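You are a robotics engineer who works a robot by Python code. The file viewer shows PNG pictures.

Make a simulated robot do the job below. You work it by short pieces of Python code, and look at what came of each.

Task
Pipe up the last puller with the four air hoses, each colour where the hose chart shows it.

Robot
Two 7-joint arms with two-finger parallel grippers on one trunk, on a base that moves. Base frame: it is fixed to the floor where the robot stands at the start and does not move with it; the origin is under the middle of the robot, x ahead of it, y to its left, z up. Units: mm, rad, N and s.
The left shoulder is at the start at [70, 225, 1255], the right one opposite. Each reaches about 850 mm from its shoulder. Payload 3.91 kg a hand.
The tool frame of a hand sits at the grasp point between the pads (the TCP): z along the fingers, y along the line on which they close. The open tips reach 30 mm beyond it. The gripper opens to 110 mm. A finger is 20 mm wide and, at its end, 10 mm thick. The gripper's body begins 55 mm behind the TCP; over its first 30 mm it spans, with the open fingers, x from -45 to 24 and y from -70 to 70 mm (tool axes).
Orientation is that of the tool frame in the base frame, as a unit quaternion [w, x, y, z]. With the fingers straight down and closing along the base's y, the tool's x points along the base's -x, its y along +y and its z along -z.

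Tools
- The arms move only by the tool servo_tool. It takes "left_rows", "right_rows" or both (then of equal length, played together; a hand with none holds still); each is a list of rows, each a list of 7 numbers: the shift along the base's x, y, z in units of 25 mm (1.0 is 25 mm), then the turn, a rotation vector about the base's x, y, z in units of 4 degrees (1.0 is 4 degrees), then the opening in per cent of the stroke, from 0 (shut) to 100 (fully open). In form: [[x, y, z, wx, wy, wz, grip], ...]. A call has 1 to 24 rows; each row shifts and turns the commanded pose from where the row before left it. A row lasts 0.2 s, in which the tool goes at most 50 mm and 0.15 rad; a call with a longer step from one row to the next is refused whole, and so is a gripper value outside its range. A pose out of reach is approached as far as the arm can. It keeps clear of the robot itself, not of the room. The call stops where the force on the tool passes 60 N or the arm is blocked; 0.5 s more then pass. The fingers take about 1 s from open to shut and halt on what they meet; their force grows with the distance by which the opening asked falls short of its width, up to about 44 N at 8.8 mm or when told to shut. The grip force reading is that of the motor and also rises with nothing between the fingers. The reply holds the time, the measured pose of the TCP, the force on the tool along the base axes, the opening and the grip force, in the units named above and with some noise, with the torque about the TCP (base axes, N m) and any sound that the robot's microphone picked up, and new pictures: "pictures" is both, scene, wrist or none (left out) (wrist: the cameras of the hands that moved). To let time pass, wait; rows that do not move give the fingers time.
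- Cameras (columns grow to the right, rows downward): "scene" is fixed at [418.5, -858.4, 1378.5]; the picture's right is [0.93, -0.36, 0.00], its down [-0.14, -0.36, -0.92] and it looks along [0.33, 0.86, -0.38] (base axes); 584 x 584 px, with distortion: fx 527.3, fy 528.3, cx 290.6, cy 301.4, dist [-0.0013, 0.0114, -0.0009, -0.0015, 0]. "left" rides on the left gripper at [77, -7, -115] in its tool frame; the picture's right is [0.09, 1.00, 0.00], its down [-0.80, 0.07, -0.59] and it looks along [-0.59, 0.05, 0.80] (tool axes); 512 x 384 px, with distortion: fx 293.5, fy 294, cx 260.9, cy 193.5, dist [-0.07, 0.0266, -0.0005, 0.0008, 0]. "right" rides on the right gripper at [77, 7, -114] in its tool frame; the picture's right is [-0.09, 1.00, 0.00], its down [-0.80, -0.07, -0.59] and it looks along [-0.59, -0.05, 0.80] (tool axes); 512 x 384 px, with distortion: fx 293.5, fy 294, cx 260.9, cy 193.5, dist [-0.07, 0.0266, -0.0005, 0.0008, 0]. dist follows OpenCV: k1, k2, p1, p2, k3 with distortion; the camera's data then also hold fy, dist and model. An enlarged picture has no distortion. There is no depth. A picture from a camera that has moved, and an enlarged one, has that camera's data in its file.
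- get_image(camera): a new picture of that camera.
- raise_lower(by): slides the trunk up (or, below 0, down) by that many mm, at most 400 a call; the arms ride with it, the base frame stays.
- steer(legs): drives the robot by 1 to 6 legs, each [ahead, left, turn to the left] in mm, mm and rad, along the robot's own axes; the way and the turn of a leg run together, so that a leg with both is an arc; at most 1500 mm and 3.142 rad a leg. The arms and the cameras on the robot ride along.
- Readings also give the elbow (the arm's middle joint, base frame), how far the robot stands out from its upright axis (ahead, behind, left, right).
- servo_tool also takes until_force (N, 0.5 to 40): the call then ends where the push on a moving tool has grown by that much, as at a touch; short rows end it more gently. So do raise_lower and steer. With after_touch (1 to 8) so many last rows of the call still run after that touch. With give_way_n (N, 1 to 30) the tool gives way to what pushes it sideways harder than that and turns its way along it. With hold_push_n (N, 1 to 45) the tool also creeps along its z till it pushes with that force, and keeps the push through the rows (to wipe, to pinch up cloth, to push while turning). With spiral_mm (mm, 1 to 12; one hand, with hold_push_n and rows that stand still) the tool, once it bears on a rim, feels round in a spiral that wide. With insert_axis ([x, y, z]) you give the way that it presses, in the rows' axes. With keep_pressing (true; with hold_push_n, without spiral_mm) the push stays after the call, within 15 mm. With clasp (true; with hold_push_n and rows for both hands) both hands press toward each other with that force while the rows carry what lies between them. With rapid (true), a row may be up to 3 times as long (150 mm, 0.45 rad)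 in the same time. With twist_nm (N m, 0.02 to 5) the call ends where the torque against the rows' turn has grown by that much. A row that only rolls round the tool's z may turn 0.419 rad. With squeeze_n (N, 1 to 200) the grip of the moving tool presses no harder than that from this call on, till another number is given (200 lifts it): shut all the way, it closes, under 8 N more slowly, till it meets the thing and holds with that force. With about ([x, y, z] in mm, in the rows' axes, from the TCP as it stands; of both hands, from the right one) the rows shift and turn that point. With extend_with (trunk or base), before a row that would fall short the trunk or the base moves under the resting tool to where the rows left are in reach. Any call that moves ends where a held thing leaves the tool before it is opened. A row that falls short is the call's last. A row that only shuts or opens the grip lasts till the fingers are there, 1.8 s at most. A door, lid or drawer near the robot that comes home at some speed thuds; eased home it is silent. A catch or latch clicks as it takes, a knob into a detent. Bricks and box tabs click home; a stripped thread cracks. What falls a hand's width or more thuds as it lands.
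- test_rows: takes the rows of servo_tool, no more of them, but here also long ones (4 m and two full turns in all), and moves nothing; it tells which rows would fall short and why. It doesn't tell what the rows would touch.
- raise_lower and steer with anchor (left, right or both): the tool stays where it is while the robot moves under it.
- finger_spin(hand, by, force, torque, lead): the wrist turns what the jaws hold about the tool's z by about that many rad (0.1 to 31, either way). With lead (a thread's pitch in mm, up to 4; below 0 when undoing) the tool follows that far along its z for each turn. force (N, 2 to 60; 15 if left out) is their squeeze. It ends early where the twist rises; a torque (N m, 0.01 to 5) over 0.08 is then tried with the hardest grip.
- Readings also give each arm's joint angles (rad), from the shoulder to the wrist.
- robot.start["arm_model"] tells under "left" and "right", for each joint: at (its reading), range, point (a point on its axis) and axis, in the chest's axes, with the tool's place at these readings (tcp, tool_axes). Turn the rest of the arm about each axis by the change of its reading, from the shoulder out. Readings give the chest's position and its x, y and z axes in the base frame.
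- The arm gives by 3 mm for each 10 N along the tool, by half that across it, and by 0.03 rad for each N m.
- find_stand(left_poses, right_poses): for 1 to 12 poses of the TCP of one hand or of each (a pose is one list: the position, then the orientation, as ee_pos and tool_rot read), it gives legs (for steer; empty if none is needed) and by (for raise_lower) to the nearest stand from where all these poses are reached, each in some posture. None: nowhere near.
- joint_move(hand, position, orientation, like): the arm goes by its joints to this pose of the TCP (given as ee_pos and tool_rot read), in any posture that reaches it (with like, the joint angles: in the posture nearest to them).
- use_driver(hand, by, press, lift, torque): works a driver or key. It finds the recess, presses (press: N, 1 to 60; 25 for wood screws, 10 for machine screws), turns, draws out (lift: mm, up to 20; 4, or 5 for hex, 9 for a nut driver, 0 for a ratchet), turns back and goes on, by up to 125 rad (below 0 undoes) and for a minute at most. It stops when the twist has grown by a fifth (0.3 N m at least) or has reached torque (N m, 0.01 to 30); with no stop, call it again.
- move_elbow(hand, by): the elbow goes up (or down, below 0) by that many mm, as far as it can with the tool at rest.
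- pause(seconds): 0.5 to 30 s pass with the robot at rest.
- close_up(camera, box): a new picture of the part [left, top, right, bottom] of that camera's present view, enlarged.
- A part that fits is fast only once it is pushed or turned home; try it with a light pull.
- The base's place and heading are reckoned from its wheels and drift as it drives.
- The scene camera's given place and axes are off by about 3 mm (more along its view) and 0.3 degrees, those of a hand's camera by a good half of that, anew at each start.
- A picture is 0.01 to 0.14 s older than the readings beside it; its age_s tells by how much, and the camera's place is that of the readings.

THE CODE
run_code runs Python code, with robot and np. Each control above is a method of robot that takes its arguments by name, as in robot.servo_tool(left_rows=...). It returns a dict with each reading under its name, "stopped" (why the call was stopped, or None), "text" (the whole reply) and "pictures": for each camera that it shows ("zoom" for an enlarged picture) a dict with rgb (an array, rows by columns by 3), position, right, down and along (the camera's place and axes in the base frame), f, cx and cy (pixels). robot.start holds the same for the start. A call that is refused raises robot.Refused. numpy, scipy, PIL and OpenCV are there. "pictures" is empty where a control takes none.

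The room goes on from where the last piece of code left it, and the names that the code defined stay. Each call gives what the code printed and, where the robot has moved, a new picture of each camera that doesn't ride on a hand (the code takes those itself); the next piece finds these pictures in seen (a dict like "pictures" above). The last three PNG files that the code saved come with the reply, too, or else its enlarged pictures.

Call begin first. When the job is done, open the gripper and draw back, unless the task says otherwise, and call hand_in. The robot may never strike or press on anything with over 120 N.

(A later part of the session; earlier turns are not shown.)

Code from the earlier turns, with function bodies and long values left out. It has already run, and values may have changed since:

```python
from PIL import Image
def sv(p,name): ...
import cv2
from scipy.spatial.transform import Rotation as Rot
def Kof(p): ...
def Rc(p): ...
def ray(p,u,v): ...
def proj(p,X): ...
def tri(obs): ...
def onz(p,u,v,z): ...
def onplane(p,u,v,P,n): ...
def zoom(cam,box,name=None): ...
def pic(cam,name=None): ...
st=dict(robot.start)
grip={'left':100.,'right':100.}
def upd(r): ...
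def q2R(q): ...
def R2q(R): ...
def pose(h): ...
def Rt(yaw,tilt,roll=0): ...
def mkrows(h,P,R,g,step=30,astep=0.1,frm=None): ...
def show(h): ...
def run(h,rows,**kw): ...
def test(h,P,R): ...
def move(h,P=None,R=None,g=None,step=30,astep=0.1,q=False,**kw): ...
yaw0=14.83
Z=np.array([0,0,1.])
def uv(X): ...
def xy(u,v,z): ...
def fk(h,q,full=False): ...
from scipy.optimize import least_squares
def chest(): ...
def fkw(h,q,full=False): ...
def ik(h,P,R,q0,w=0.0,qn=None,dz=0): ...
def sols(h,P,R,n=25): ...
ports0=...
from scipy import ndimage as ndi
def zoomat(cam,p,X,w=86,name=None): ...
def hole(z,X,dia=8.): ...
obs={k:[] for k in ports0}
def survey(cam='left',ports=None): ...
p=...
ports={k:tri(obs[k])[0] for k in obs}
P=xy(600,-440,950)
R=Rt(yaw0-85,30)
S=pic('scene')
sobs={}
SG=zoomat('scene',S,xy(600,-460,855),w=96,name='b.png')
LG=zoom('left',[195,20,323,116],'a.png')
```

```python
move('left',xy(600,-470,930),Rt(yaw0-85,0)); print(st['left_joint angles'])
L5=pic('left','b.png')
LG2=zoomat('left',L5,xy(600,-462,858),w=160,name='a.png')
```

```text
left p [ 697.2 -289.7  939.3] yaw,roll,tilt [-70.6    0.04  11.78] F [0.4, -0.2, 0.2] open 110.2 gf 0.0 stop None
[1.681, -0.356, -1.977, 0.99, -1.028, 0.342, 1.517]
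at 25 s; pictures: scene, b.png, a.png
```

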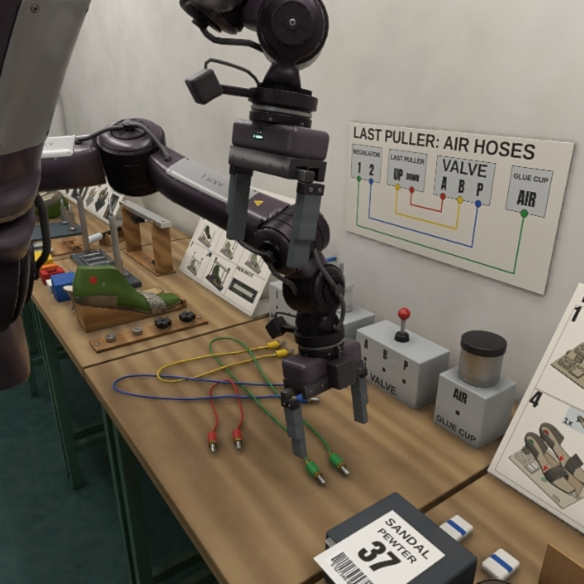

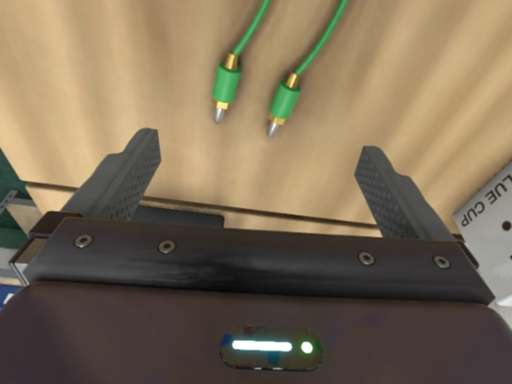

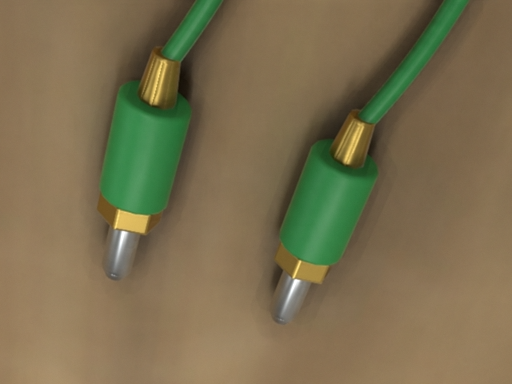

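```python
_run=run
def run(h,rows,**kw):
    for i in range(0,len(rows),24):
        r=upd(robot.servo_tool(**{h+'_rows':rows[i:i+24]},**kw))
        for l in r['text'].split('\n'):
            if any(w in l for w in ('reach','sound','click','thud','heard','short')): print('  !!',l)
        if r['stopped']: print('STOPPED',r['stopped']); break
    return r
def cmask(rgb,col):
    hsv=cv2.cvtColor(cv2.GaussianBlur(rgb.astype(np.uint8),(0,0),1),cv2.COLOR_RGB2HSV).astype(int);H,Sa,Va=hsv[...,0],hsv[...,1],hsv[...,2]
    if col=='g': return (H>42)&(H<90)&(Sa>80)&(Va>25)
    if col=='b': return (H>100)&(H<130)&(Sa>100)&(Va>30)
    if col=='r': return ((H<7)|(H>170))&(Sa>130)&(Va>40)
    if col=='y': return (H>=22)&(H<35)&(Sa>170)&(Va>60)
def axis(yaw,pit): 
    y,p=np.radians([yaw,pit]); return np.array([np.cos(y)*np.cos(p),np.sin(y)*np.cos(p),np.sin(p)])
def circ(C,a,r,n=48):
    e1=np.cross(a,Z);e1/=np.linalg.norm(e1);e2=np.cross(a,e1);t=np.linspace(0,2*np.pi,n,endpoint=False)
    return C+r*(np.outer(np.cos(t),e1)+np.outer(np.sin(t),e2))
TH=np.linspace(0,2*np.pi,36,endpoint=False);DIRS=np.c_[np.cos(TH),np.sin(TH)]
def bodyblob(z,X,col):
    s=z['f']/((np.array(X)-z['position'])@z['along']); k=int(5.5*s)|1
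    m=cmask(z['rgb'],col).astype(np.uint8)
    mo=cv2.morphologyEx(m,cv2.MORPH_OPEN,cv2.getStructuringElement(cv2.MORPH_ELLIPSE,(k,k)))
    lab,n=ndi.label(mo); c=proj(z,X)
    cs=ndi.center_of_mass(mo,lab,range(1,n+1)); i=np.argmin([np.hypot(a[1]-c[0],a[0]-c[1]) for a in cs])+1
    k2=int(1.5*s)|1
    mm=(cv2.dilate((lab==i).astype(np.uint8),cv2.getStructuringElement(cv2.MORPH_ELLIPSE,(k2,k2)))>0)&(m>0)
    ys,xs=np.nonzero(mm); return (np.c_[xs,ys]@DIRS.T).max(0),s
def fitbody(zs,X0,yaw,col,free=(0,1,2,3),r=8.,Ln=20.,pit=0.):
    ob=[bodyblob(z,X0,col) for z in zs]; x0=np.r_[X0,yaw,pit,r,Ln]; free=list(free)
    def f(y):
        x=x0.copy();x[free]=y;a=axis(x[3],x[4]);pts=np.r_[circ(x[:3]+a*x[6]/2,a,x[5]),circ(x[:3]-a*x[6]/2,a,x[5])]
        return np.concatenate([((proj(z,pts)@DIRS.T).max(0)-h)/s for z,(h,s) in zip(zs,ob)])
    s=least_squares(f,x0[free],loss='soft_l1',f_scale=.3); x=x0.copy();x[free]=s.x
    return x,float(np.sqrt(np.mean(s.fun**2)))
for X in (xy(580,-454,858),xy(617,-458,858)):
    x,e=fitbody([LG,LG2],X,yaw0-90,'g',free=range(7)); print(uv(x[:3]),x[3:],e)
print(uv(tri([(LG,97,301),(LG2,114,276)])[0]),uv(tri([(LG,298,349),(LG2,281,319)])[0]))
print(uv(tri([(LG,154,64),(LG2,168,55)])[0]),uv(tri([(LG,399,138),(LG2,365,118)])[0]))
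```

```text
[ 575.43 -456.86  857.34] [-82.31 -16.23   7.86  18.47] 0.5110849696538915
[ 615.12 -462.54  856.83] [-79.89  -9.84   7.76  18.02] 0.4746694157451202
[ 571.13 -489.15  855.56] [ 611.57 -493.77  856.19]
[ 578.46 -438.28  852.86] [ 619.   -443.45  853.52]
at 25 s; pictures: none, as the robot has not moved
```

```python
def fitbody(zs,X0,yaw,col,free=(0,1,2,3),r=8.,Ln=20.,pit=0.):
    ob=[bodyblob(z,X0,col) for z in zs]; x0=np.r_[X0,yaw,pit,r,Ln]; free=list(free)
    ws=[]
    for z in zs:
        a=axis(yaw,pit); d=proj(z,X0+10*a)-proj(z,X0-10*a); d/=np.linalg.norm(d)
        if a@(X0-z['position'])>0: d=-d
        ws.append(np.where(DIRS@d>np.cos(np.radians(38)),0.1,1.))
    def f(y):
        x=x0.copy();x[free]=y;a=axis(x[3],x[4]);pts=np.r_[circ(x[:3]+a*x[6]/2,a,x[5]),circ(x[:3]-a*x[6]/2,a,x[5])]
        return np.concatenate([w*((proj(z,pts)@DIRS.T).max(0)-h)/s for z,(h,s),w in zip(zs,ob,ws)])
    s=least_squares(f,x0[free],loss='soft_l1',f_scale=.3); x=x0.copy();x[free]=s.x
    return x,float(np.sqrt(np.mean(s.fun**2)))
PM=dict(r=8,Ln=20,hexf=15,tip=33,pr=3.5,rear=-20)
def overlay(z,items,name,extra=()):
    im=np.ascontiguousarray(z['rgb'].astype(np.uint8)).copy()
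    for C,a in items:
        for s,r in [(-PM['Ln']/2,PM['r']),(PM['Ln']/2,PM['r']),(PM['hexf'],PM['pr']),(PM['tip']-2.5,PM['pr']),(PM['tip'],1.5),(PM['rear'],3)]:
            cv2.polylines(im,[np.round(proj(z,circ(C+a*s,a,r))*16).astype(np.int32)],True,(255,0,255),1,cv2.LINE_AA,4)
    for pts in extra:
        cv2.polylines(im,[np.round(proj(z,pts)*16).astype(np.int32)],True,(0,255,255),1,cv2.LINE_AA,4)
    if name: Image.fromarray(im).save(name)
    return im
its=[]
for X in (xy(575,-457,856),xy(615,-462,856)):
    x,e=fitbody([LG,LG2],X,yaw0-96,'g',free=(0,1,2,3,5,6)); print(uv(x[:3]),x[3:],e); its.append((x[:3],axis(x[3],x[4])))
overlay(LG,its,'a.png');overlay(LG2,its,'b.png')
SG2=dict(SG); SG2['position']=SG['position']-xy(1.5,-5.3,-4.1); _=overlay(SG2,its,'c.png')
```

```text
[ 575.42 -457.57  855.6 ] [-83.37   0.     7.33  19.37] 0.31540832785748263
[ 615.37 -462.63  855.94] [-82.9    0.     7.33  19.54] 0.308719765676082
at 25 s; pictures: a.png, b.png, c.png
```

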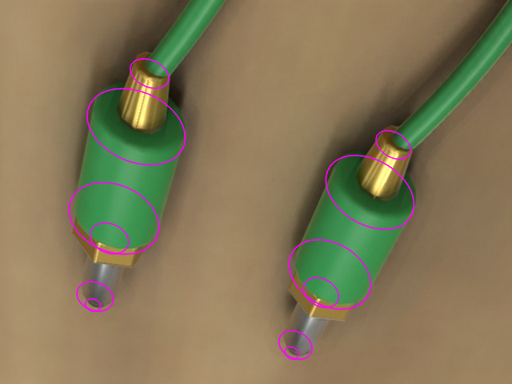

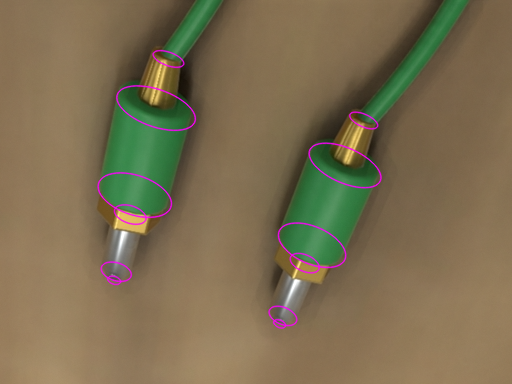

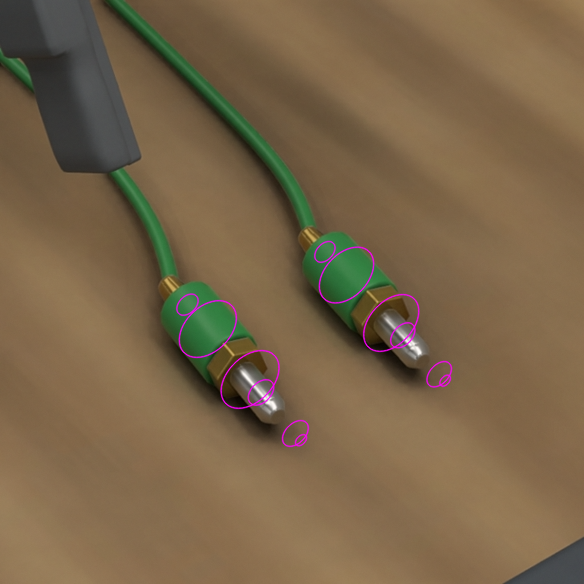

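```python
R=Rt(yaw0-90,28)
move('left',xy(525,-430,925),R,g=28)
move('left',xy(525,-430,893),R)
r=move('left',xy(525,-430,868),R,step=2,until_force=3); print(r['text'])
print(uv(pose('left')[0]))
r=upd(robot.pause(seconds=0.6)); show('left')
S=pic('scene'); ST=zoomat('scene',S,xy(525,-440,860),w=96,name='b.png'); LT=pic('left','a.png'); PT=pose('left')
move('left',pose('left')[0]+20*Z,R)
```

```text
left p [ 618.  -283.   924.3] yaw,roll,tilt [-74.92  -0.3   27.78] F [1.0, 0.6, 0.7] open 31.0 gf 0.2 stop None
left p [ 618.3 -281.1  892. ] yaw,roll,tilt [-74.83   0.08  27.91] F [-0.1, -0.3, 0.2] open 31.0 gf 0.1 stop None
STOPPED stopped in row 9 (left hand): the force on the tool changed by as much as was asked; the commanded pose now lies on the row's line, as far along as the tool got
left p [ 616.4 -279.3  881. ] yaw,roll,tilt [-75.35  -0.03  27.81] F [0.1, -0.1, -0.1] open 31.0 gf 0.0 stop stopped in row 9 (left hand): the force on the tool changed by as much as was asked; the commanded pose now lies on the row's line, as far along as the tool got
t: 28.9
left_ee_pos: [616.4, -279.3, 881.0]
left_tool_rot: [0.19, 0.593, 0.768, -0.147]
left_ft_force: [0.1, -0.1, -0.1]
left_moment: [0.03, -0.01, -0.03]
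left_opening: 31.0
left_gripper_force: 0.0
left_joint angles: [1.525, 0.021, -1.972, 1.543, -0.681, -0.003, 1.496]
left_elbow: [483.6, 87.2, 1230.8]
right_ee_pos: [597.1, -327.2, 1234.3]
right_tool_rot: [-0.085, -0.135, 0.987, -0.006]
right_ft_force: [-0.1, 0.3, 0.3]
right_moment: [-0.01, -0.04, 0.03]
right_opening: 110.0
right_gripper_force: 0.0
right_joint angles: [-0.262, 2.562, 0.747, 1.969, -1.457, 1.089, 2.498]
right_elbow: [432.7, -544.5, 1493.1]
left joints allow a turn about the tool's z of: [2.618, -2.269]
trunk travel left (down, up): [-746.0, 194.0]
robot x, y, heading: [182.2, -221.4, 0.275]
stands out: [458.0, 265.0, 287.0, 458.0]
chest position: [188.1, -220.3, 1251.6]
chest axes: [[0.9632, 0.2688, -0.0039], [-0.2688, 0.9632, 0.0014], [0.0042, -0.0003, 1.0]]
stopped in row 9 (left hand): the force on the tool changed by as much as was asked; the commanded pose now lies on the row's line, as far along as the tool got
[ 524.38 -427.77  881.  ]
left p [ 616.3 -279.3  881.1] yaw,roll,tilt [-75.35  -0.03  27.81] F [-0.3, -0.3, 0.4] open 31.0 gf 0.1 stop None
left p [ 614.7 -278.3  902. ] yaw,roll,tilt [-75.29   0.13  28.43] F [-0.1, 0.0, 1.3] open 31.0 gf 0.0 stop None
at 30 s; pictures: scene, b.png, a.png
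```

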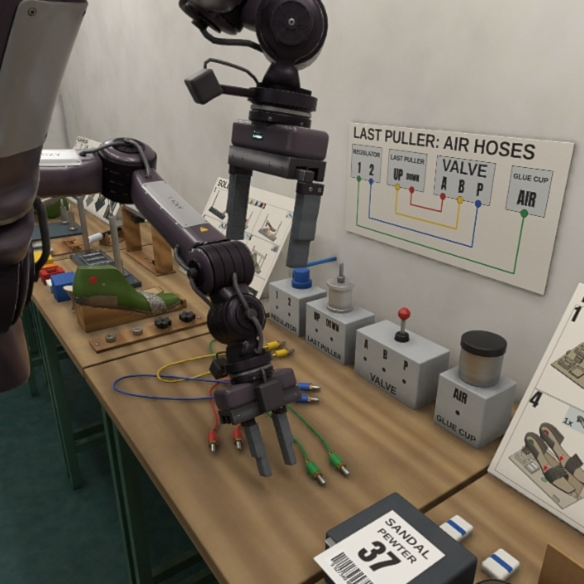

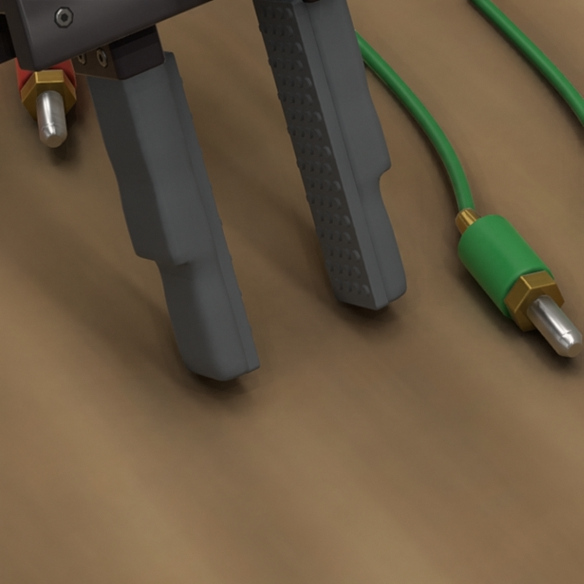

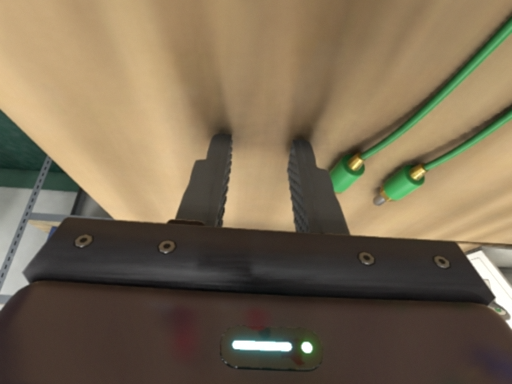

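```python
ZT=850.
def goto(h,P,R,g=None,tol=0.6,n=3,**kw):
    r=move(h,P,R,g=g,q=True,**kw)
    for i in range(n):
        p,T=pose(h)
        if r['stopped'] or (np.linalg.norm(p-P)<tol and np.linalg.norm(Rot.from_matrix(R@T.T).as_rotvec())<0.006): break
        if np.linalg.norm(p-P)>8: break
        r=move(h,P,R,q=True)
    show(h); return r
def fingerlines(h):
    p,T=pose(h);w=st[h+'_opening']/2
    return [np.array([p+T@np.array([x,s*w,z]) for x,z in [(10,0),(10,30),(-10,30),(-10,0)]]) for s in (-1,1)]
TILT=28
def graspP(C,yaw,tilt=TILT,zc=1.2,fwd=1.0):
    # TCP such that the fingertip middle is fwd mm ahead of the body's middle, lowest corner zc over the bench
    R=Rt(yaw,tilt);a=axis(yaw,0);t=np.radians(tilt)
    tip=np.array([C[0],C[1],ZT-0.5+zc+10*np.sin(t)])+a*fwd
    return tip-R[:,2]*30,R
C=xy(615.4,-462.6,857.5);yw=yaw0-97
move('left',pose('left')[0]+25*Z,None)
P,R=graspP(C,yw); goto('left',P+25*Z,R)
p=pic('left'); z=zoomat('left',p,C+8*Z,w=160)
x,e=fitbody([z],C,yw,'g',free=(0,1,3),r=7.5,Ln=20); print(uv(x[:3]),x[3:],e)
x2,e=fitbody([z],C,yw,'g',free=(0,1,2,3),r=7.5,Ln=20); print(uv(x2[:3]),x2[3:],e)
PM.update(r=7.5,tip=32,pr=3.3)
_=overlay(z,[(x[:3],axis(x[3],0))],'a.png',fingerlines('left'))
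```

```text
left p [ 615.7 -279.3  924.4] yaw,roll,tilt [-75.29   0.13  28.43] F [-0.7, 0.3, 0.2] open 31.0 gf 0.1 stop None
left p [ 711.7 -276.5  907.1] yaw,roll,tilt [-82.33  -0.07  27.87] F [-0.5, 0.1, 0.4] open 31.0 gf 0.0 stop None
[ 614.38 -461.27  857.5 ] [-82.41   0.     7.5   20.  ] 0.62936556668498
[ 613.61 -470.25  850.68] [-82.61   0.     7.5   20.  ] 0.2519625552164424
at 33 s; pictures: scene, a.png
```

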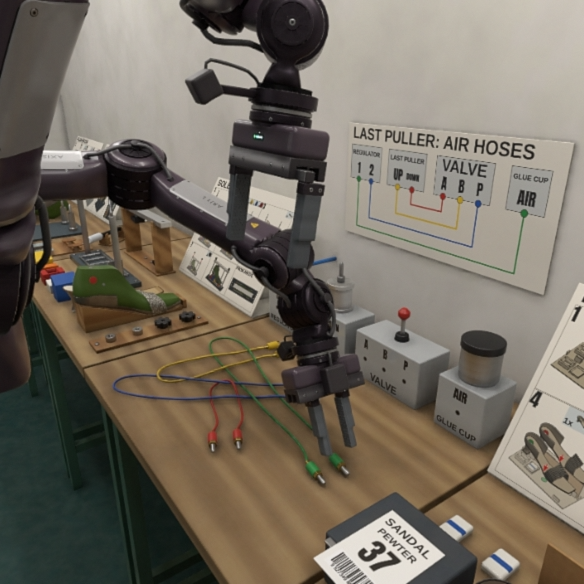

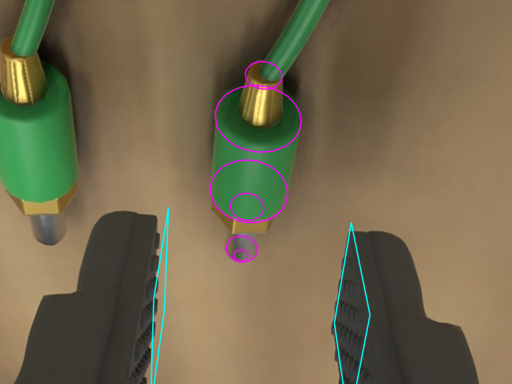

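```python
x,e=fitbody([z],xy(614.4,-462,857),yw,'g',free=(0,1,3,5,6),r=7.,Ln=20); print(uv(x[:3]),x[3:],e)
PM.update(r=7.,Ln=20)
P,R=graspP(x[:3],x[3])
goto('left',P+6*Z,R,step=10)
r=move('left',P,R,step=2,until_force=4)
p=pic('left'); z=zoomat('left',p,x[:3],w=128)
_=overlay(z,[(x[:3],axis(x[3],0))],'a.png',fingerlines('left'))
r=move('left',None,None,g=0); print(r['text'])
p=pic('left'); z=zoomat('left',p,x[:3],w=128,name='b.png')
S=pic('scene'); zs=zoomat('scene',S,x[:3],w=96,name='c.png')
```

```text
[ 614.15 -463.07  857.  ] [-82.41   0.     7.53  16.76] 0.15561130610210538
left p [ 710.1 -278.4  888.2] yaw,roll,tilt [-82.53   0.14  28.06] F [0.0, 0.0, 0.5] open 31.0 gf 0.0 stop None
left p [ 711.1 -278.8  881.5] yaw,roll,tilt [-82.53   0.14  28.06] F [-0.3, -0.2, -0.1] open 31.0 gf 0.0 stop None
left p [ 710.8 -279.   881.4] yaw,roll,tilt [-82.63   0.09  27.96] F [-1.0, 0.4, 0.0] open 13.4 gf 43.7 stop None
t: 37.7
left_ee_pos: [710.8, -279.0, 881.4]
left_tool_rot: [0.182, 0.641, 0.729, -0.159]
left_ft_force: [-1.0, 0.4, 0.0]
left_mean force: [0.2, -0.25, -0.17]
left_moment: [-0.02, 0.0, 0.02]
left_opening: 13.4
left_gripper_force: 43.7
left_joint angles: [1.51, -0.162, -2.007, 1.045, -0.7, 0.346, 1.227]
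left_elbow: [487.2, 31.4, 1226.1]
right_ee_pos: [596.8, -327.1, 1234.5]
right_tool_rot: [-0.085, -0.135, 0.987, -0.007]
right_ft_force: [-0.6, 0.0, -0.2]
right_mean force: [0.18, -0.07, 0.0]
right_moment: [0.02, 0.01, -0.02]
right_opening: 110.0
right_gripper_force: 0.0
right_joint angles: [-0.26, 2.562, 0.749, 1.97, -1.457, 1.091, 2.501]
right_elbow: [432.7, -544.5, 1493.1]
left joints allow a turn about the tool's z of: [4.712, -2.618]
trunk travel left (down, up): [-746.0, 194.0]
robot x, y, heading: [182.2, -221.4, 0.275]
stands out: [557.0, 265.0, 286.0, 458.0]
chest position: [189.8, -219.9, 1251.2]
chest axes: [[0.9632, 0.2689, -0.004], [-0.2689, 0.9632, 0.0016], [0.0043, -0.0004, 1.0]]
at 38 s; pictures: scene, a.png, b.png, c.png
```

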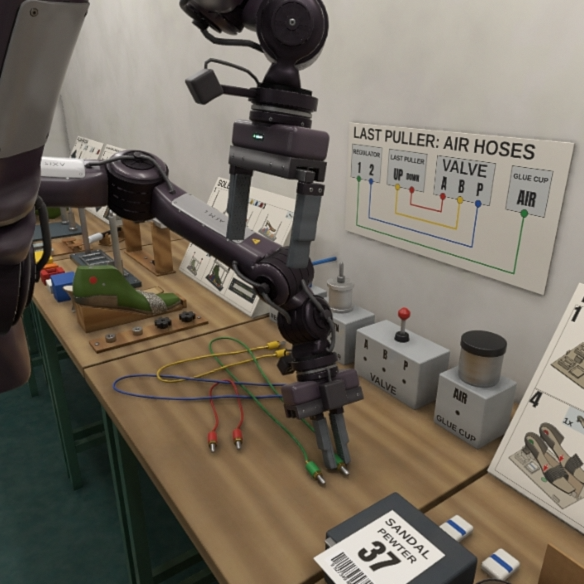

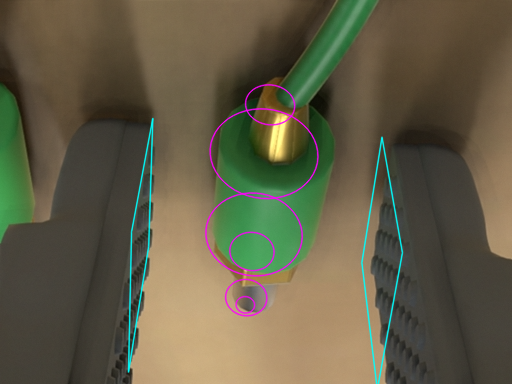

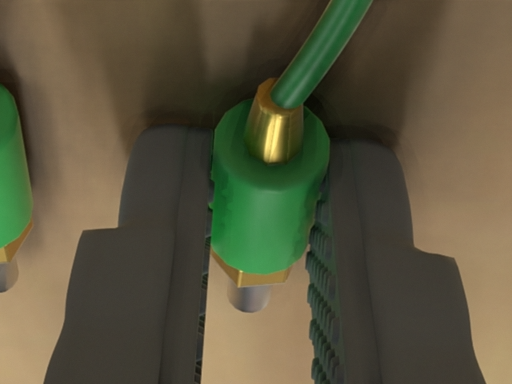

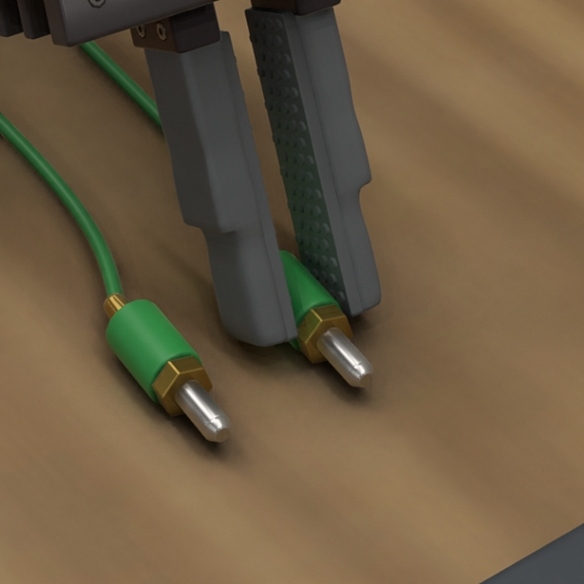

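```python
YN=14.4
move('left',pose('left')[0]+60*Z,None,step=15)
move('left',xy(610,-330,1030),Rt(yaw0-60,28),step=20)
move('left',xy(580,-120,1030),Rt(yaw0-15,28),step=20); print(st['left_joint angles'])
p=pic('left','a.png')
```

```text
left p [ 711.4 -276.4  940.6] yaw,roll,tilt [-82.63   0.09  27.96] F [-0.3, -0.9, 0.4] open 13.4 gf 43.8 stop None
left p [ 671.  -165.3 1033.2] yaw,roll,tilt [-45.08  -0.38  28.11] F [0.5, -0.1, -1.2] open 13.4 gf 44.4 stop None
left p [ 593.2   35.4 1030. ] yaw,roll,tilt [ 0.14  0.56 27.77] F [0.6, 0.0, -0.3] open 13.4 gf 43.7 stop None
[1.803, 0.88, -1.768, 2.224, -1.234, -0.325, 2.608]
at 44 s; pictures: scene, a.png
```

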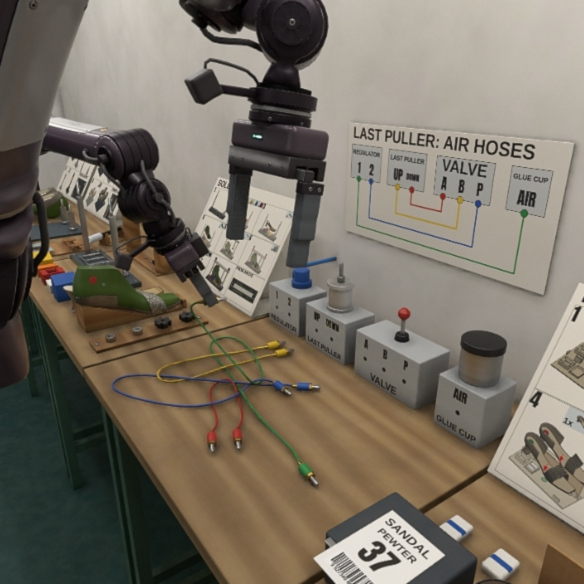

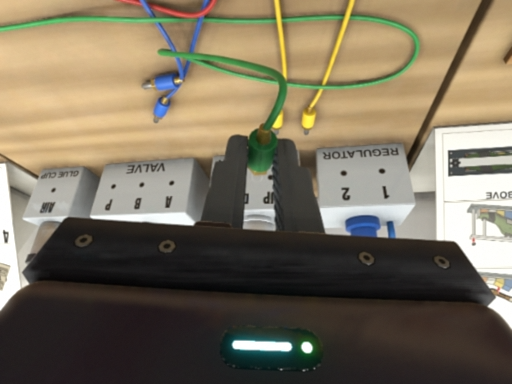

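```python
zoom('scene',[180,295,340,425],'a.png'); zoom('left',[120,0,340,165],'b.png')
```

```text
at 44 s; pictures: a.png, b.png
```

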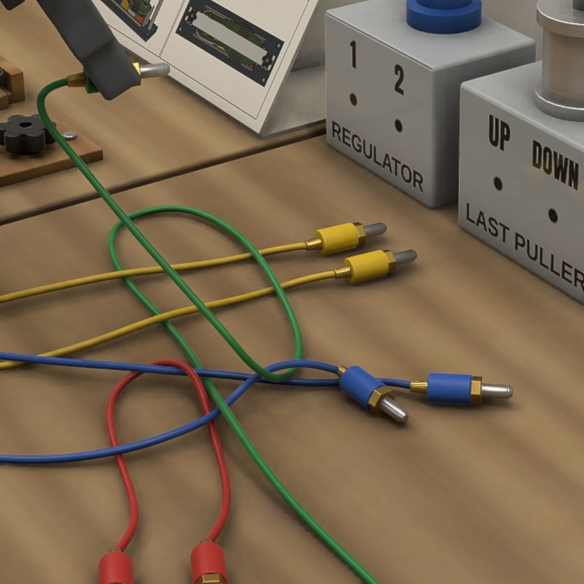

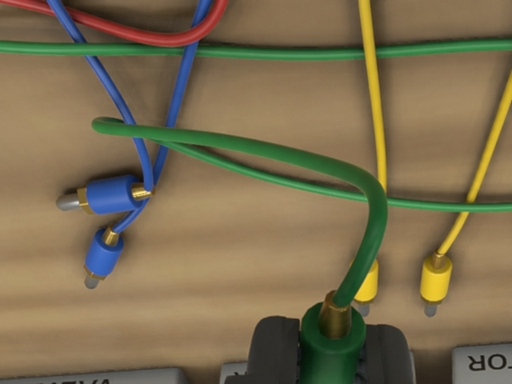

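```python
move('left',xy(720,-170,1060),Rt(yaw0-5,28),step=15)
zoom('scene',[210,265,370,425],'a.png')
move('left',xy(745,-150,1110),Rt(yaw0-5,28),step=10); print(st['left_joint angles'])
zoom('scene',[210,265,370,425],'b.png'); p=pic('left','c.png')
```

```text
left p [ 736.9   17.  1058.2] yaw,roll,tilt [ 9.49 -0.38 28.32] F [0.1, 0.5, 0.6] open 13.4 gf 43.4 stop None
left p [ 761.2   46.2 1110.3] yaw,roll,tilt [10.02 -0.12 27.87] F [0.4, -0.3, 0.5] open 13.4 gf 43.9 stop None
[1.887, 0.487, -1.724, 1.497, -1.283, -0.108, 2.487]
at 49 s; pictures: scene, a.png, b.png, c.png
```

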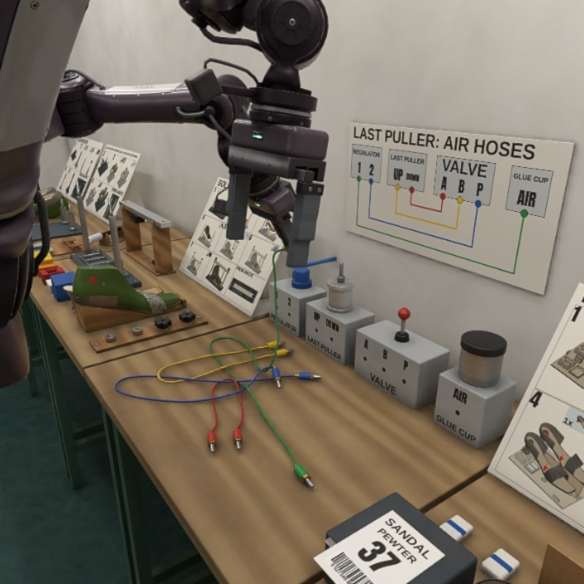

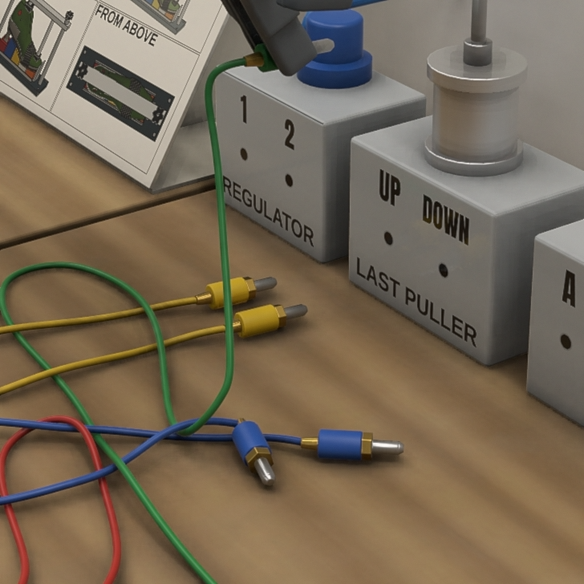

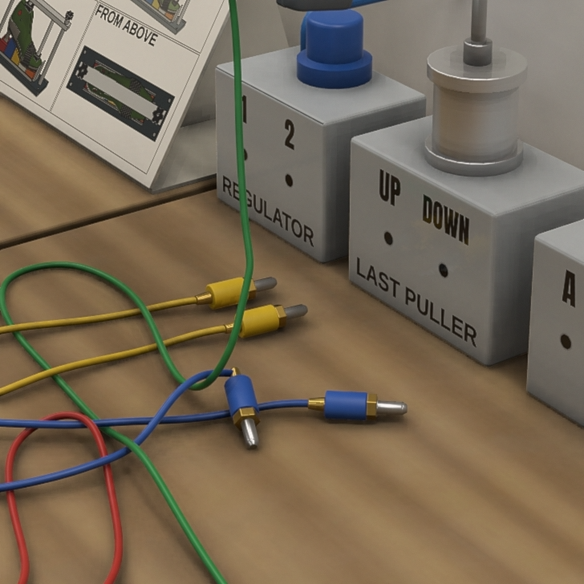

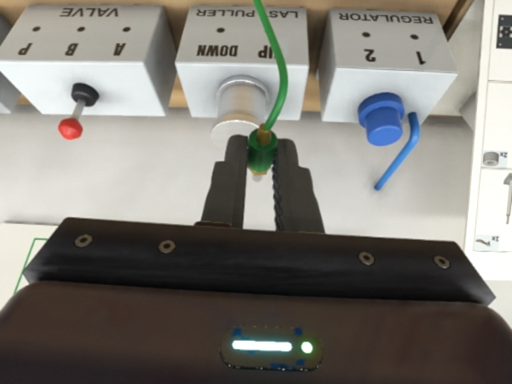

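```python
move('left',xy(700,-190,1030),Rt(yaw0-5,28),step=10)
move('left',xy(680,-90,975),Rt(YN,28),step=12)
N=axis(YN,0);LAT=np.cross(Z,N)
# plug in tool frame from the pick
Cg=np.array([-2.0,0,27.0])
def plugpose(h='left'):
    p,T=pose(h); return p+T@Cg, T@Ag
Ag=Rt(0,28).T@np.array([1.,0,0])
Pp,Rp=np.array([710.8,-279.0,881.4]),q2R([0.182, 0.641, 0.729, -0.159]); Cg=Rp.T@(xy(614.2,-463,857.4)-Pp); Cg[1]=0; print(Cg,Ag)
def tcp_for(port,gap,R): return port-N*(gap+PM['tip'])-R@Cg
R=Rt(YN,28)
goto('left',tcp_for(ports['1'],30,R),R,step=12); print(st['left_joint angles'])
p=pic('left','c.png'); C,a=plugpose(); z=zoomat('left',p,C+a*30,w=128)
_=overlay(z,[(C,a)],'a.png',[circ(ports['1'],N,4.)])
zs=zoomat('scene',S,ports0['1']-N*30,w=96,name='b.png')
```

```text
left p [ 721.7   -2.4 1029.9] yaw,roll,tilt [ 9.99  0.22 28.15] F [-0.7, -0.7, -0.2] open 13.4 gf 44.2 stop None
left p [684.3  85.3 972.9] yaw,roll,tilt [14.21  0.02 27.88] F [-0.3, -0.2, 0.4] open 13.4 gf 43.7 stop None
[ 1.13  0.   26.57] [-0.88  0.    0.47]
left p [721.7 191.1 919.1] yaw,roll,tilt [14.07 -0.07 27.98] F [0.9, 0.2, -0.5] open 13.4 gf 44.1 stop None
[1.574, 0.801, -1.918, 1.501, -0.836, -0.276, 2.201]
at 59 s; pictures: scene, c.png, a.png, b.png
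```

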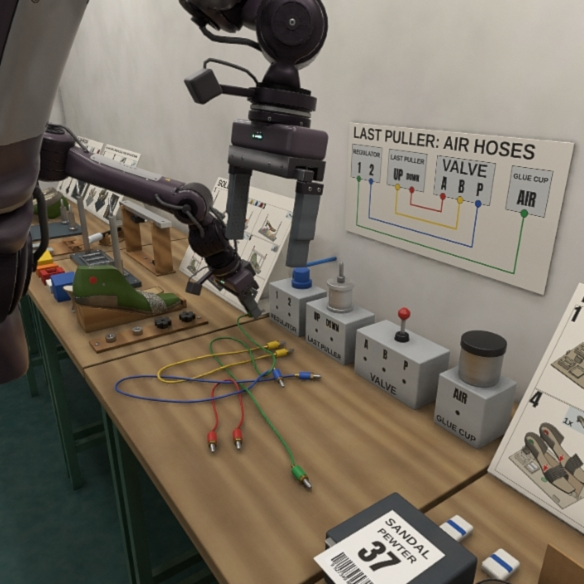

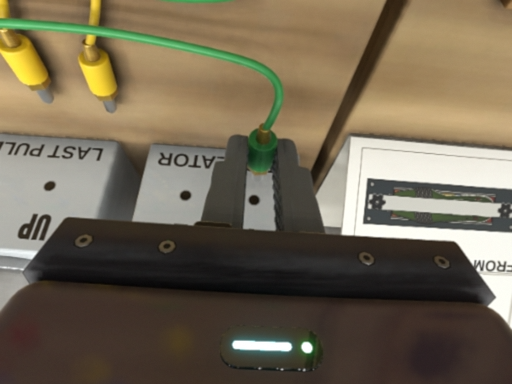

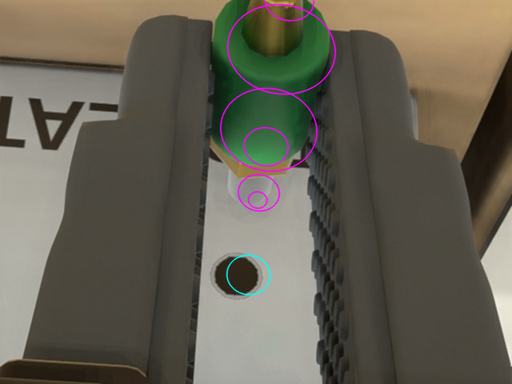

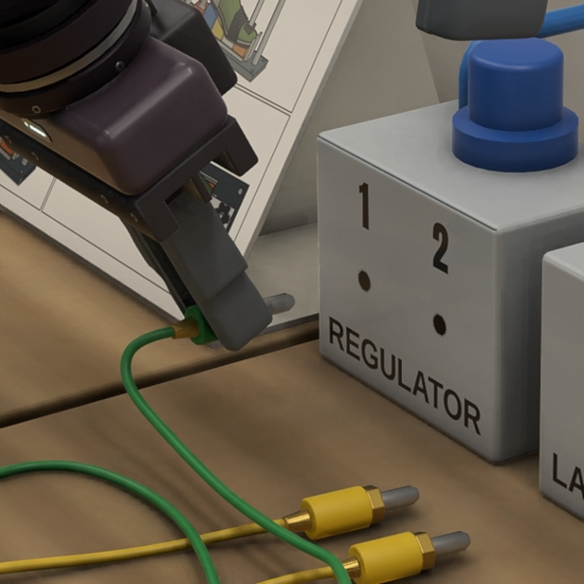

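```python
b=hole(z,ports['1']); print(b)
Hh=onplane(z,b[1],b[2],ports['1'],N); print(uv(Hh))
Cg[1]=-1.0
goto('left',tcp_for(Hh,14,R),R,step=6)
p=pic('left'); C,a=plugpose(); z=zoomat('left',p,C+a*32,w=86)
_=overlay(z,[(C,a)],'a.png',[circ(Hh,N,4.)])
zs=zoomat('scene',S,ports0['1']-N*15,w=48,name='b.png')
print(hole(zs,ports0['1']),hole(z,Hh)); sv(z,'c.png')
```

```text
(np.float64(2.2525336532690154), np.float64(235.94548170276326), np.float64(275.513069454817), array([7.21, 8.1 ]))
[819.68  -2.74 895.43]
left p [736.8 193.2 919.4] yaw,roll,tilt [14.27  0.26 27.8 ] F [-0.7, 0.8, 0.0] open 13.4 gf 44.0 stop None
(np.float64(0.9111457682791367), np.float64(363.8398328690808), np.float64(282.2367688022284), array([4.16, 8.01])) (np.float64(1.5933192453101084), np.float64(267.30950226244346), np.float64(251.78582202111613), array([7.05, 8.  ]))
at 62 s; pictures: scene, a.png, b.png, c.png
```

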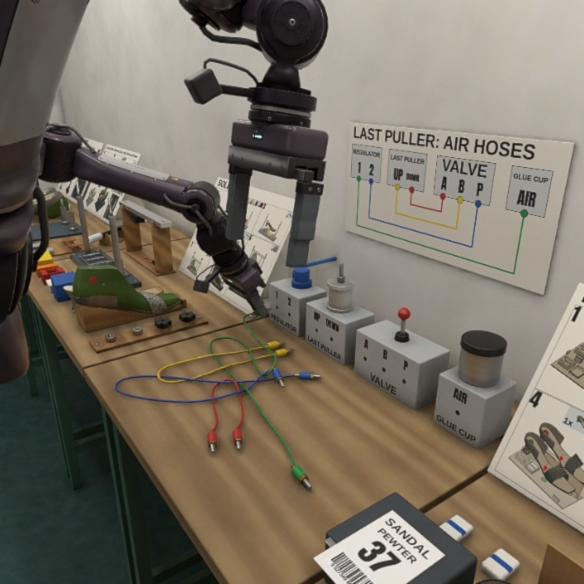

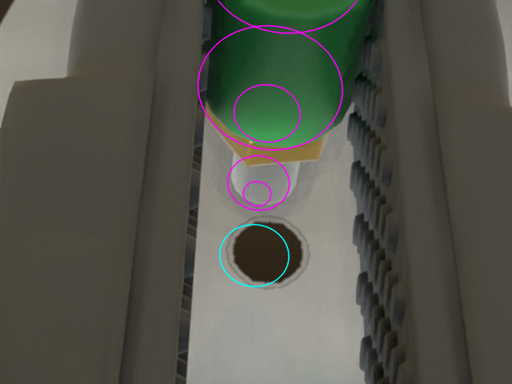

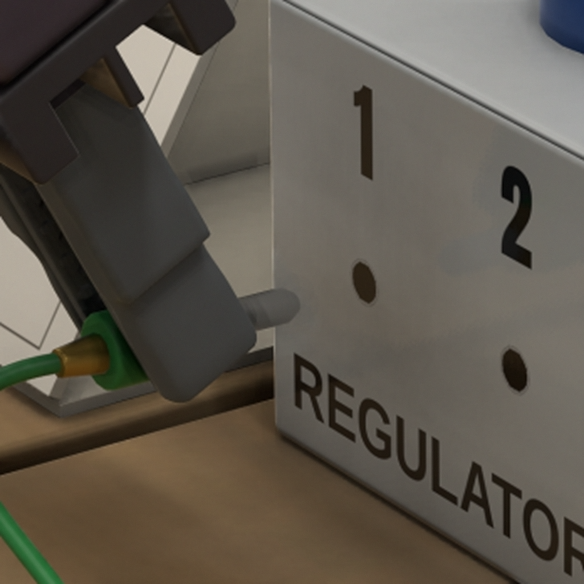

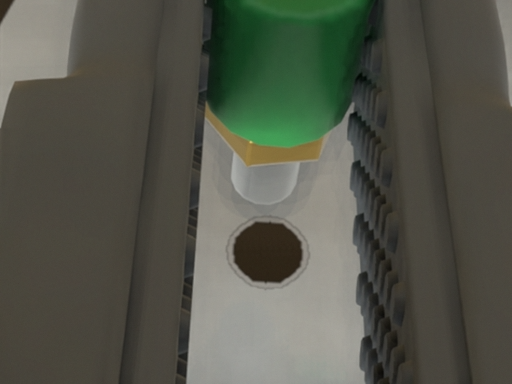

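```python
def rel(z,pinh,zs,pins,port,port_s):
    b=hole(z,port); Hh=onplane(z,b[1],b[2],port,N)
    bs=hole(zs,port_s); o,d=ray(zs,bs[1],bs[2]); zz=dict(zs); zz['position']=zs['position']+(Hh-(o+d*((Hh-o)@d)))
    T,e=tri([(z,*pinh),(zz,*pins)]); dd=Hh-T
    p,R=pose('left')
    print('hole-pin: along %.2f lat %.2f z %.2f'%(dd@N,dd@LAT,dd[2]),e,'pin in tool',R.T@(T-p),'hole',uv(Hh))
    return dd
dd=rel(z,(264.5,171.5),zs,(283,305),Hh,ports0['1'])
print(Cg+Ag*28.5)
```

```text
hole-pin: along 19.62 lat 1.48 z -0.56 [0.16, 0.16] pin in tool [-22.77  -0.43  39.06] hole [819.69  -1.19 894.91]
[-24.04  -1.    39.95]
at 62 s; pictures: none, as the robot has not moved
```

```python
def shift(h,d,step=3,g=None,q=False,**kw):
    if g is not None: grip[h]=g
    d=np.array(d,float);n=int(max(1,np.ceil(np.linalg.norm(d)/step)))
    r=run(h,[[*map(float,d/n/25),0,0,0,grip[h]]]*n,**kw)
    if not q: show(h)
    return r
shift('left',N*7+LAT*dd[0]*0+LAT*(dd@LAT)+Z*dd[2])
p=pic('left'); C,a=plugpose(); z=zoomat('left',p,C+a*32,w=86,name='a.png')
zs=zoomat('scene',S,ports0['1']-N*15,w=48,name='b.png')
print(hole(zs,ports0['1']),hole(z,Hh))
```

```text
left p [743.  197.6 919.8] yaw,roll,tilt [14.16  0.29 27.8 ] F [0.2, -0.4, 0.4] open 13.4 gf 43.9 stop None
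(np.float64(0.9354184474208977), np.float64(363.94059405940595), np.float64(282.31824611032533), array([4.12, 7.97])) (np.float64(2.806372001437536), np.float64(264.42354788069076), np.float64(221.76138147566718), array([6.33, 8.13]))
at 63 s; pictures: scene, a.png, b.png
```

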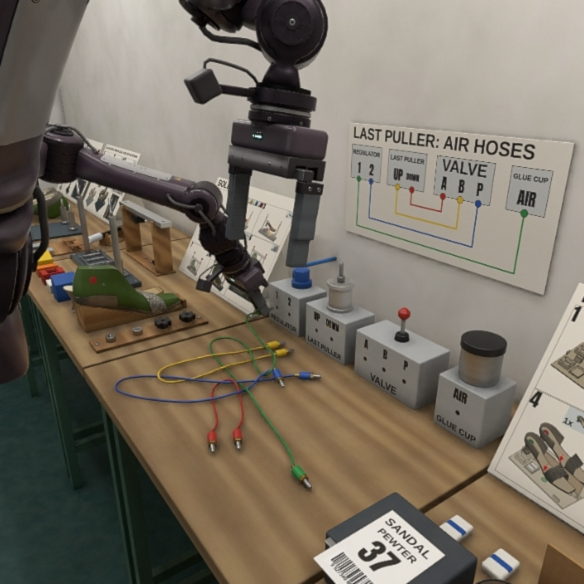

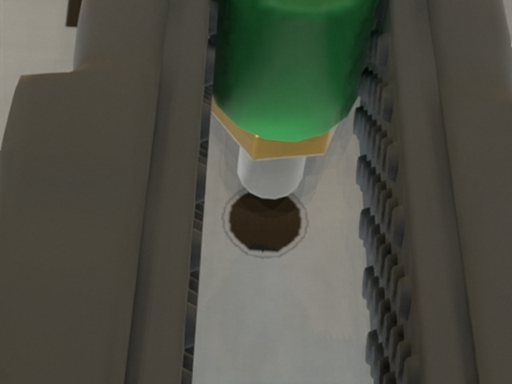

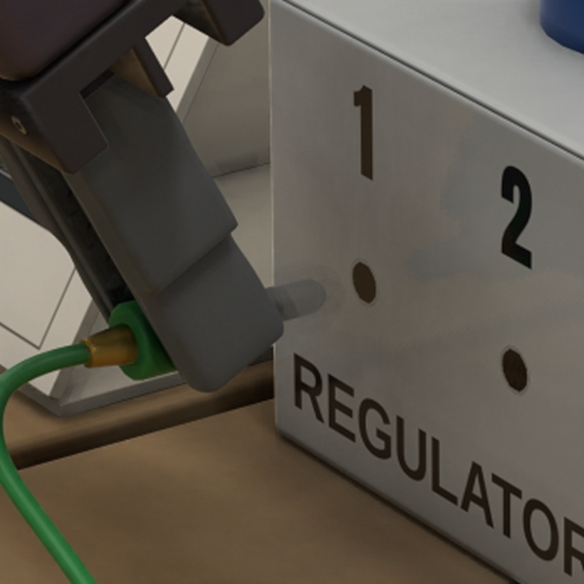

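```python
dd=rel(z,(271,166),zs,(309,296),Hh,ports0['1'])
p0=pose('left')[0]
r=shift('left',N*22+0*Z,step=1.0,until_force=8)
print('advance',(pose('left')[0]-p0)@N, st['left_moment'])
z=zoom('left',[217,135,303,199],'a.png')
zs=zoomat('scene',S,ports0['1']-N*15,w=48,name='b.png')
```

```text
hole-pin: along 12.76 lat 0.02 z -0.16 [0.2, 0.2] pin in tool [-22.31  -0.39  39.42] hole [819.7    0.06 895.18]
left p [762.4 201.1 919.8] yaw,roll,tilt [14.29  0.41 27.45] F [-5.7, 1.5, 1.2] open 13.4 gf 43.8 stop None
advance 19.660927930972413 [0.0, 0.13, 0.11]
at 68 s; pictures: scene, a.png, b.png
```

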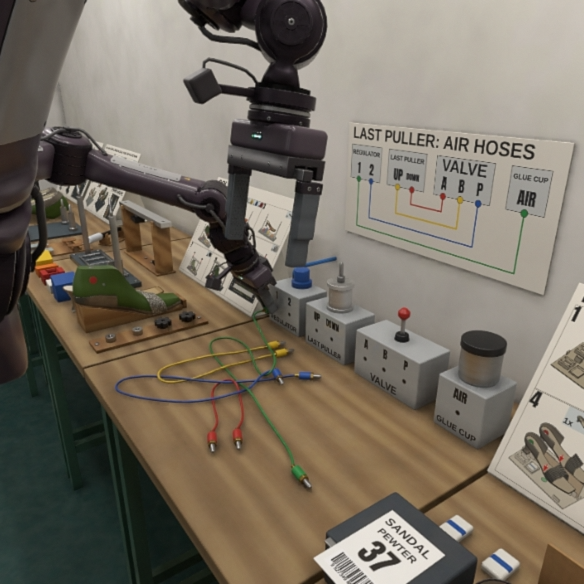

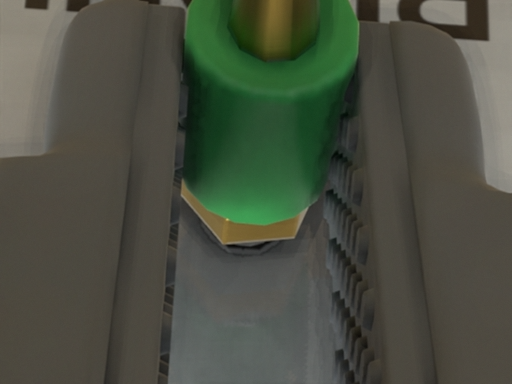

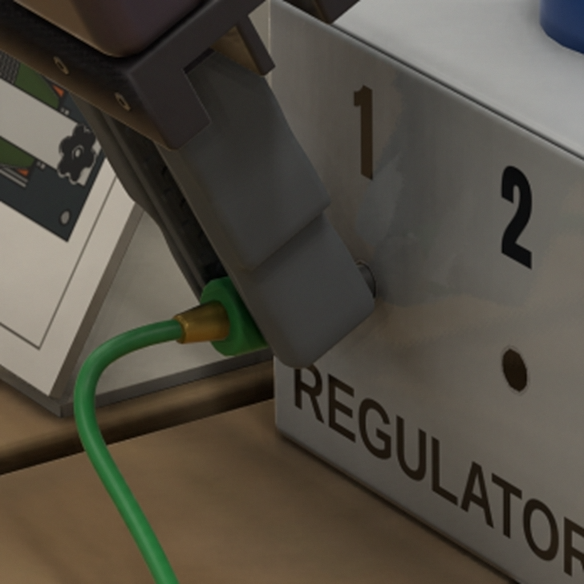

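```python
def FN(h='left'):
    f=np.array(st[h+'_ft_force']); return np.array([f@N,f@LAT,f[2]])
for i in range(8):
    r=shift('left',N*2,step=1.0,q=True,until_force=15)
    print('adv %.1f'%((pose('left')[0]-p0)@N),FN(),st['left_moment'],st['left_opening'])
    if FN()[0]<-25: break
print(r['text'])
z=zoom('left',[217,135,303,199],'a.png')
zs=zoomat('scene',S,ports0['1']-N*15,w=48,name='b.png')
```

```text
adv 20.8 [-8.18  2.31  1.1 ] [-0.02, 0.17, 0.1] 13.4
adv 20.8 [-9.18  2.46  1.6 ] [0.01, 0.19, 0.13] 13.4
  !! heard: snap
adv 24.9 [-7.99  2.26  1.2 ] [0.0, 0.14, 0.11] 13.4
adv 26.7 [-10.24   3.15   2.6 ] [0.05, 0.15, 0.11] 13.4
adv 26.8 [-16.09   2.89   3.3 ] [0.04, 0.18, 0.16] 13.4
adv 26.9 [-19.34   1.87   3.5 ] [0.03, 0.19, 0.16] 13.4
adv 27.0 [-23.43   3.64   4.7 ] [-0.01, 0.26, 0.15] 13.4
adv 27.2 [-28.31   3.55   5.  ] [-0.03, 0.36, 0.15] 13.4
t: 74.2
left_ee_pos: [769.7, 202.8, 919.6]
left_tool_rot: [0.226, -0.118, 0.966, 0.033]
left_ft_force: [-28.3, -3.6, 5.0]
left_moment: [-0.03, 0.36, 0.15]
left_opening: 13.4
left_gripper_force: 43.8
left_joint angles: [1.552, 0.614, -1.909, 1.182, -0.859, -0.141, 2.128]
left_elbow: [396.0, 236.5, 1248.5]
right_ee_pos: [592.7, -325.2, 1237.3]
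right_tool_rot: [-0.084, -0.136, 0.987, -0.008]
right_ft_force: [0.1, 0.1, -0.5]
right_moment: [0.0, -0.04, 0.03]
right_opening: 110.0
right_gripper_force: 0.0
right_joint angles: [-0.284, 2.552, 0.747, 1.977, -1.433, 1.066, 2.522]
right_elbow: [439.6, -543.9, 1501.5]
left joints allow a turn about the tool's z of: [5.411, -4.014]
trunk travel left (down, up): [-755.0, 185.0]
robot x, y, heading: [182.0, -221.4, 0.275]
stands out: [700.0, 265.0, 459.0, 457.0]
chest position: [182.9, -220.0, 1259.5]
chest axes: [[0.9631, 0.2693, 0.0017], [-0.2693, 0.9631, -0.0007], [-0.0018, 0.0002, 1.0]]
at 74 s; pictures: scene, a.png, b.png
```

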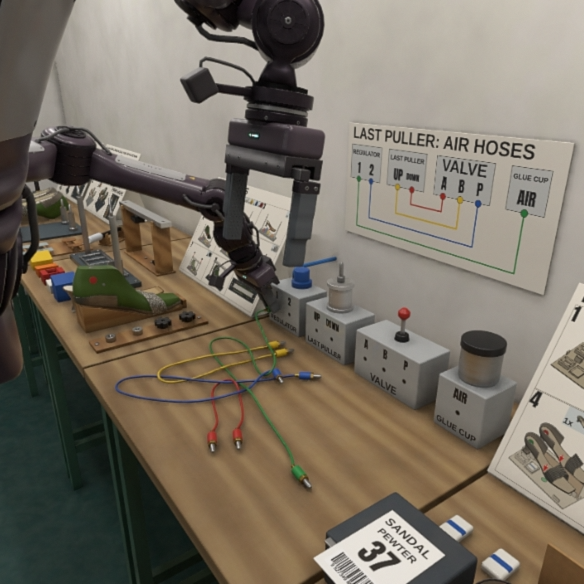

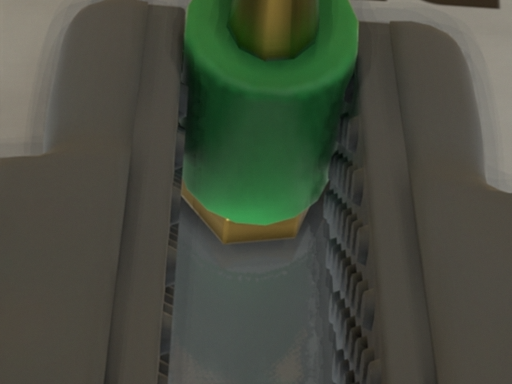

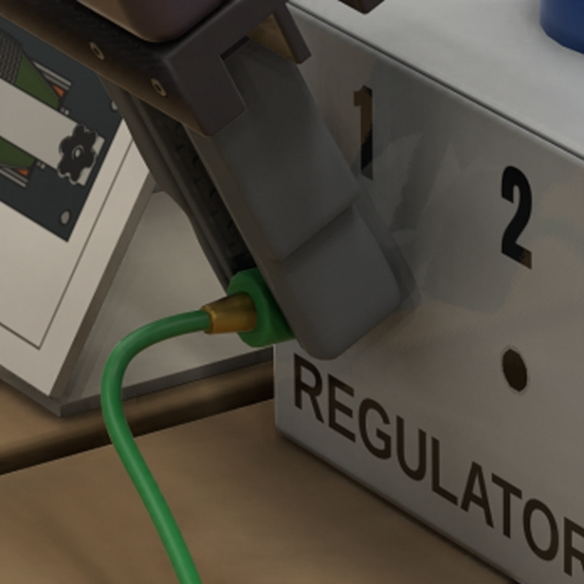

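```python
shift('left',-N*6,step=1.5,q=True); print('adv %.1f'%((pose('left')[0]-p0)@N),FN())
for i in range(8):
    r=shift('left',-N*1.5,step=0.75,q=True)
    print('adv %.1f'%((pose('left')[0]-p0)@N),FN())
    if FN()[0]>3.5 or (pose('left')[0]-p0)@N<25: break
```

```text
adv 26.8 [-16.63   4.79   5.  ]
adv 26.8 [-12.39   4.01   3.3 ]
adv 26.7 [-7.28  3.01  1.8 ]
adv 26.6 [-5.17  3.6   2.3 ]
adv 26.6 [-1.89  3.89  1.8 ]
adv 26.5 [-0.15  3.45  0.3 ]
adv 26.5 [ 1.76  2.44 -1.2 ]
adv 26.5 [ 4.55  2.86 -2.2 ]
at 79 s; pictures: scene
```

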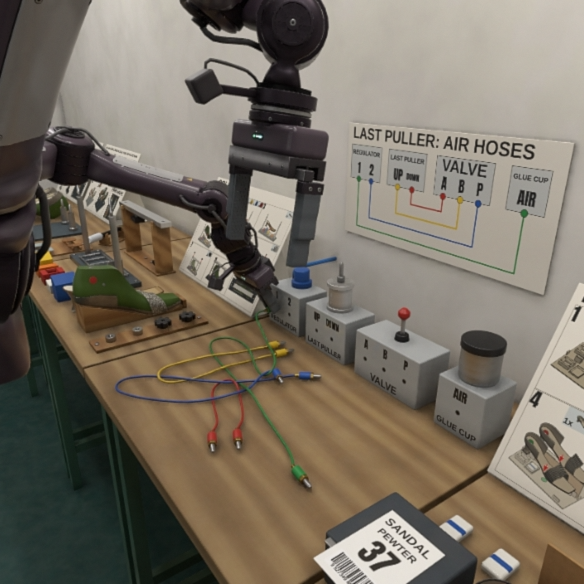

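```python
shift('left',N*8,step=1.5,q=True); print('adv %.1f'%((pose('left')[0]-p0)@N),FN())
shift('left',-N*3.5-LAT*-1.0,step=1.5,q=True); print('adv %.1f'%((pose('left')[0]-p0)@N),FN())
seat={'1':pose('left')}
shift('left',[0,0,0],g=28)
shift('left',-N*20+Z*35,step=6)
z=zoom('left',[197,70,325,166],'a.png')
shift('left',-N*30+Z*40,step=12)
zs=zoomat('scene',S,ports0['1']-N*15,w=64,name='b.png')
zoom('scene',[180,295,340,425],'c.png')
```

```text
adv 26.7 [-8.32  4.2   3.1 ]
adv 26.6 [-4.    3.71  2.8 ]
left p [768.9 202.3 919. ] yaw,roll,tilt [14.4   0.37 27.56] F [-0.5, -0.1, -0.1] open 30.5 gf 0.1 stop None
left p [749.9 196.9 955.3] yaw,roll,tilt [14.48  0.18 28.01] F [-0.2, -1.1, -0.1] open 30.5 gf 0.1 stop None
left p [722.6 188.5 992.6] yaw,roll,tilt [14.26  0.23 28.02] F [-0.1, -0.3, -0.1] open 30.5 gf 0.1 stop None
at 86 s; pictures: scene, a.png, b.png, c.png
```

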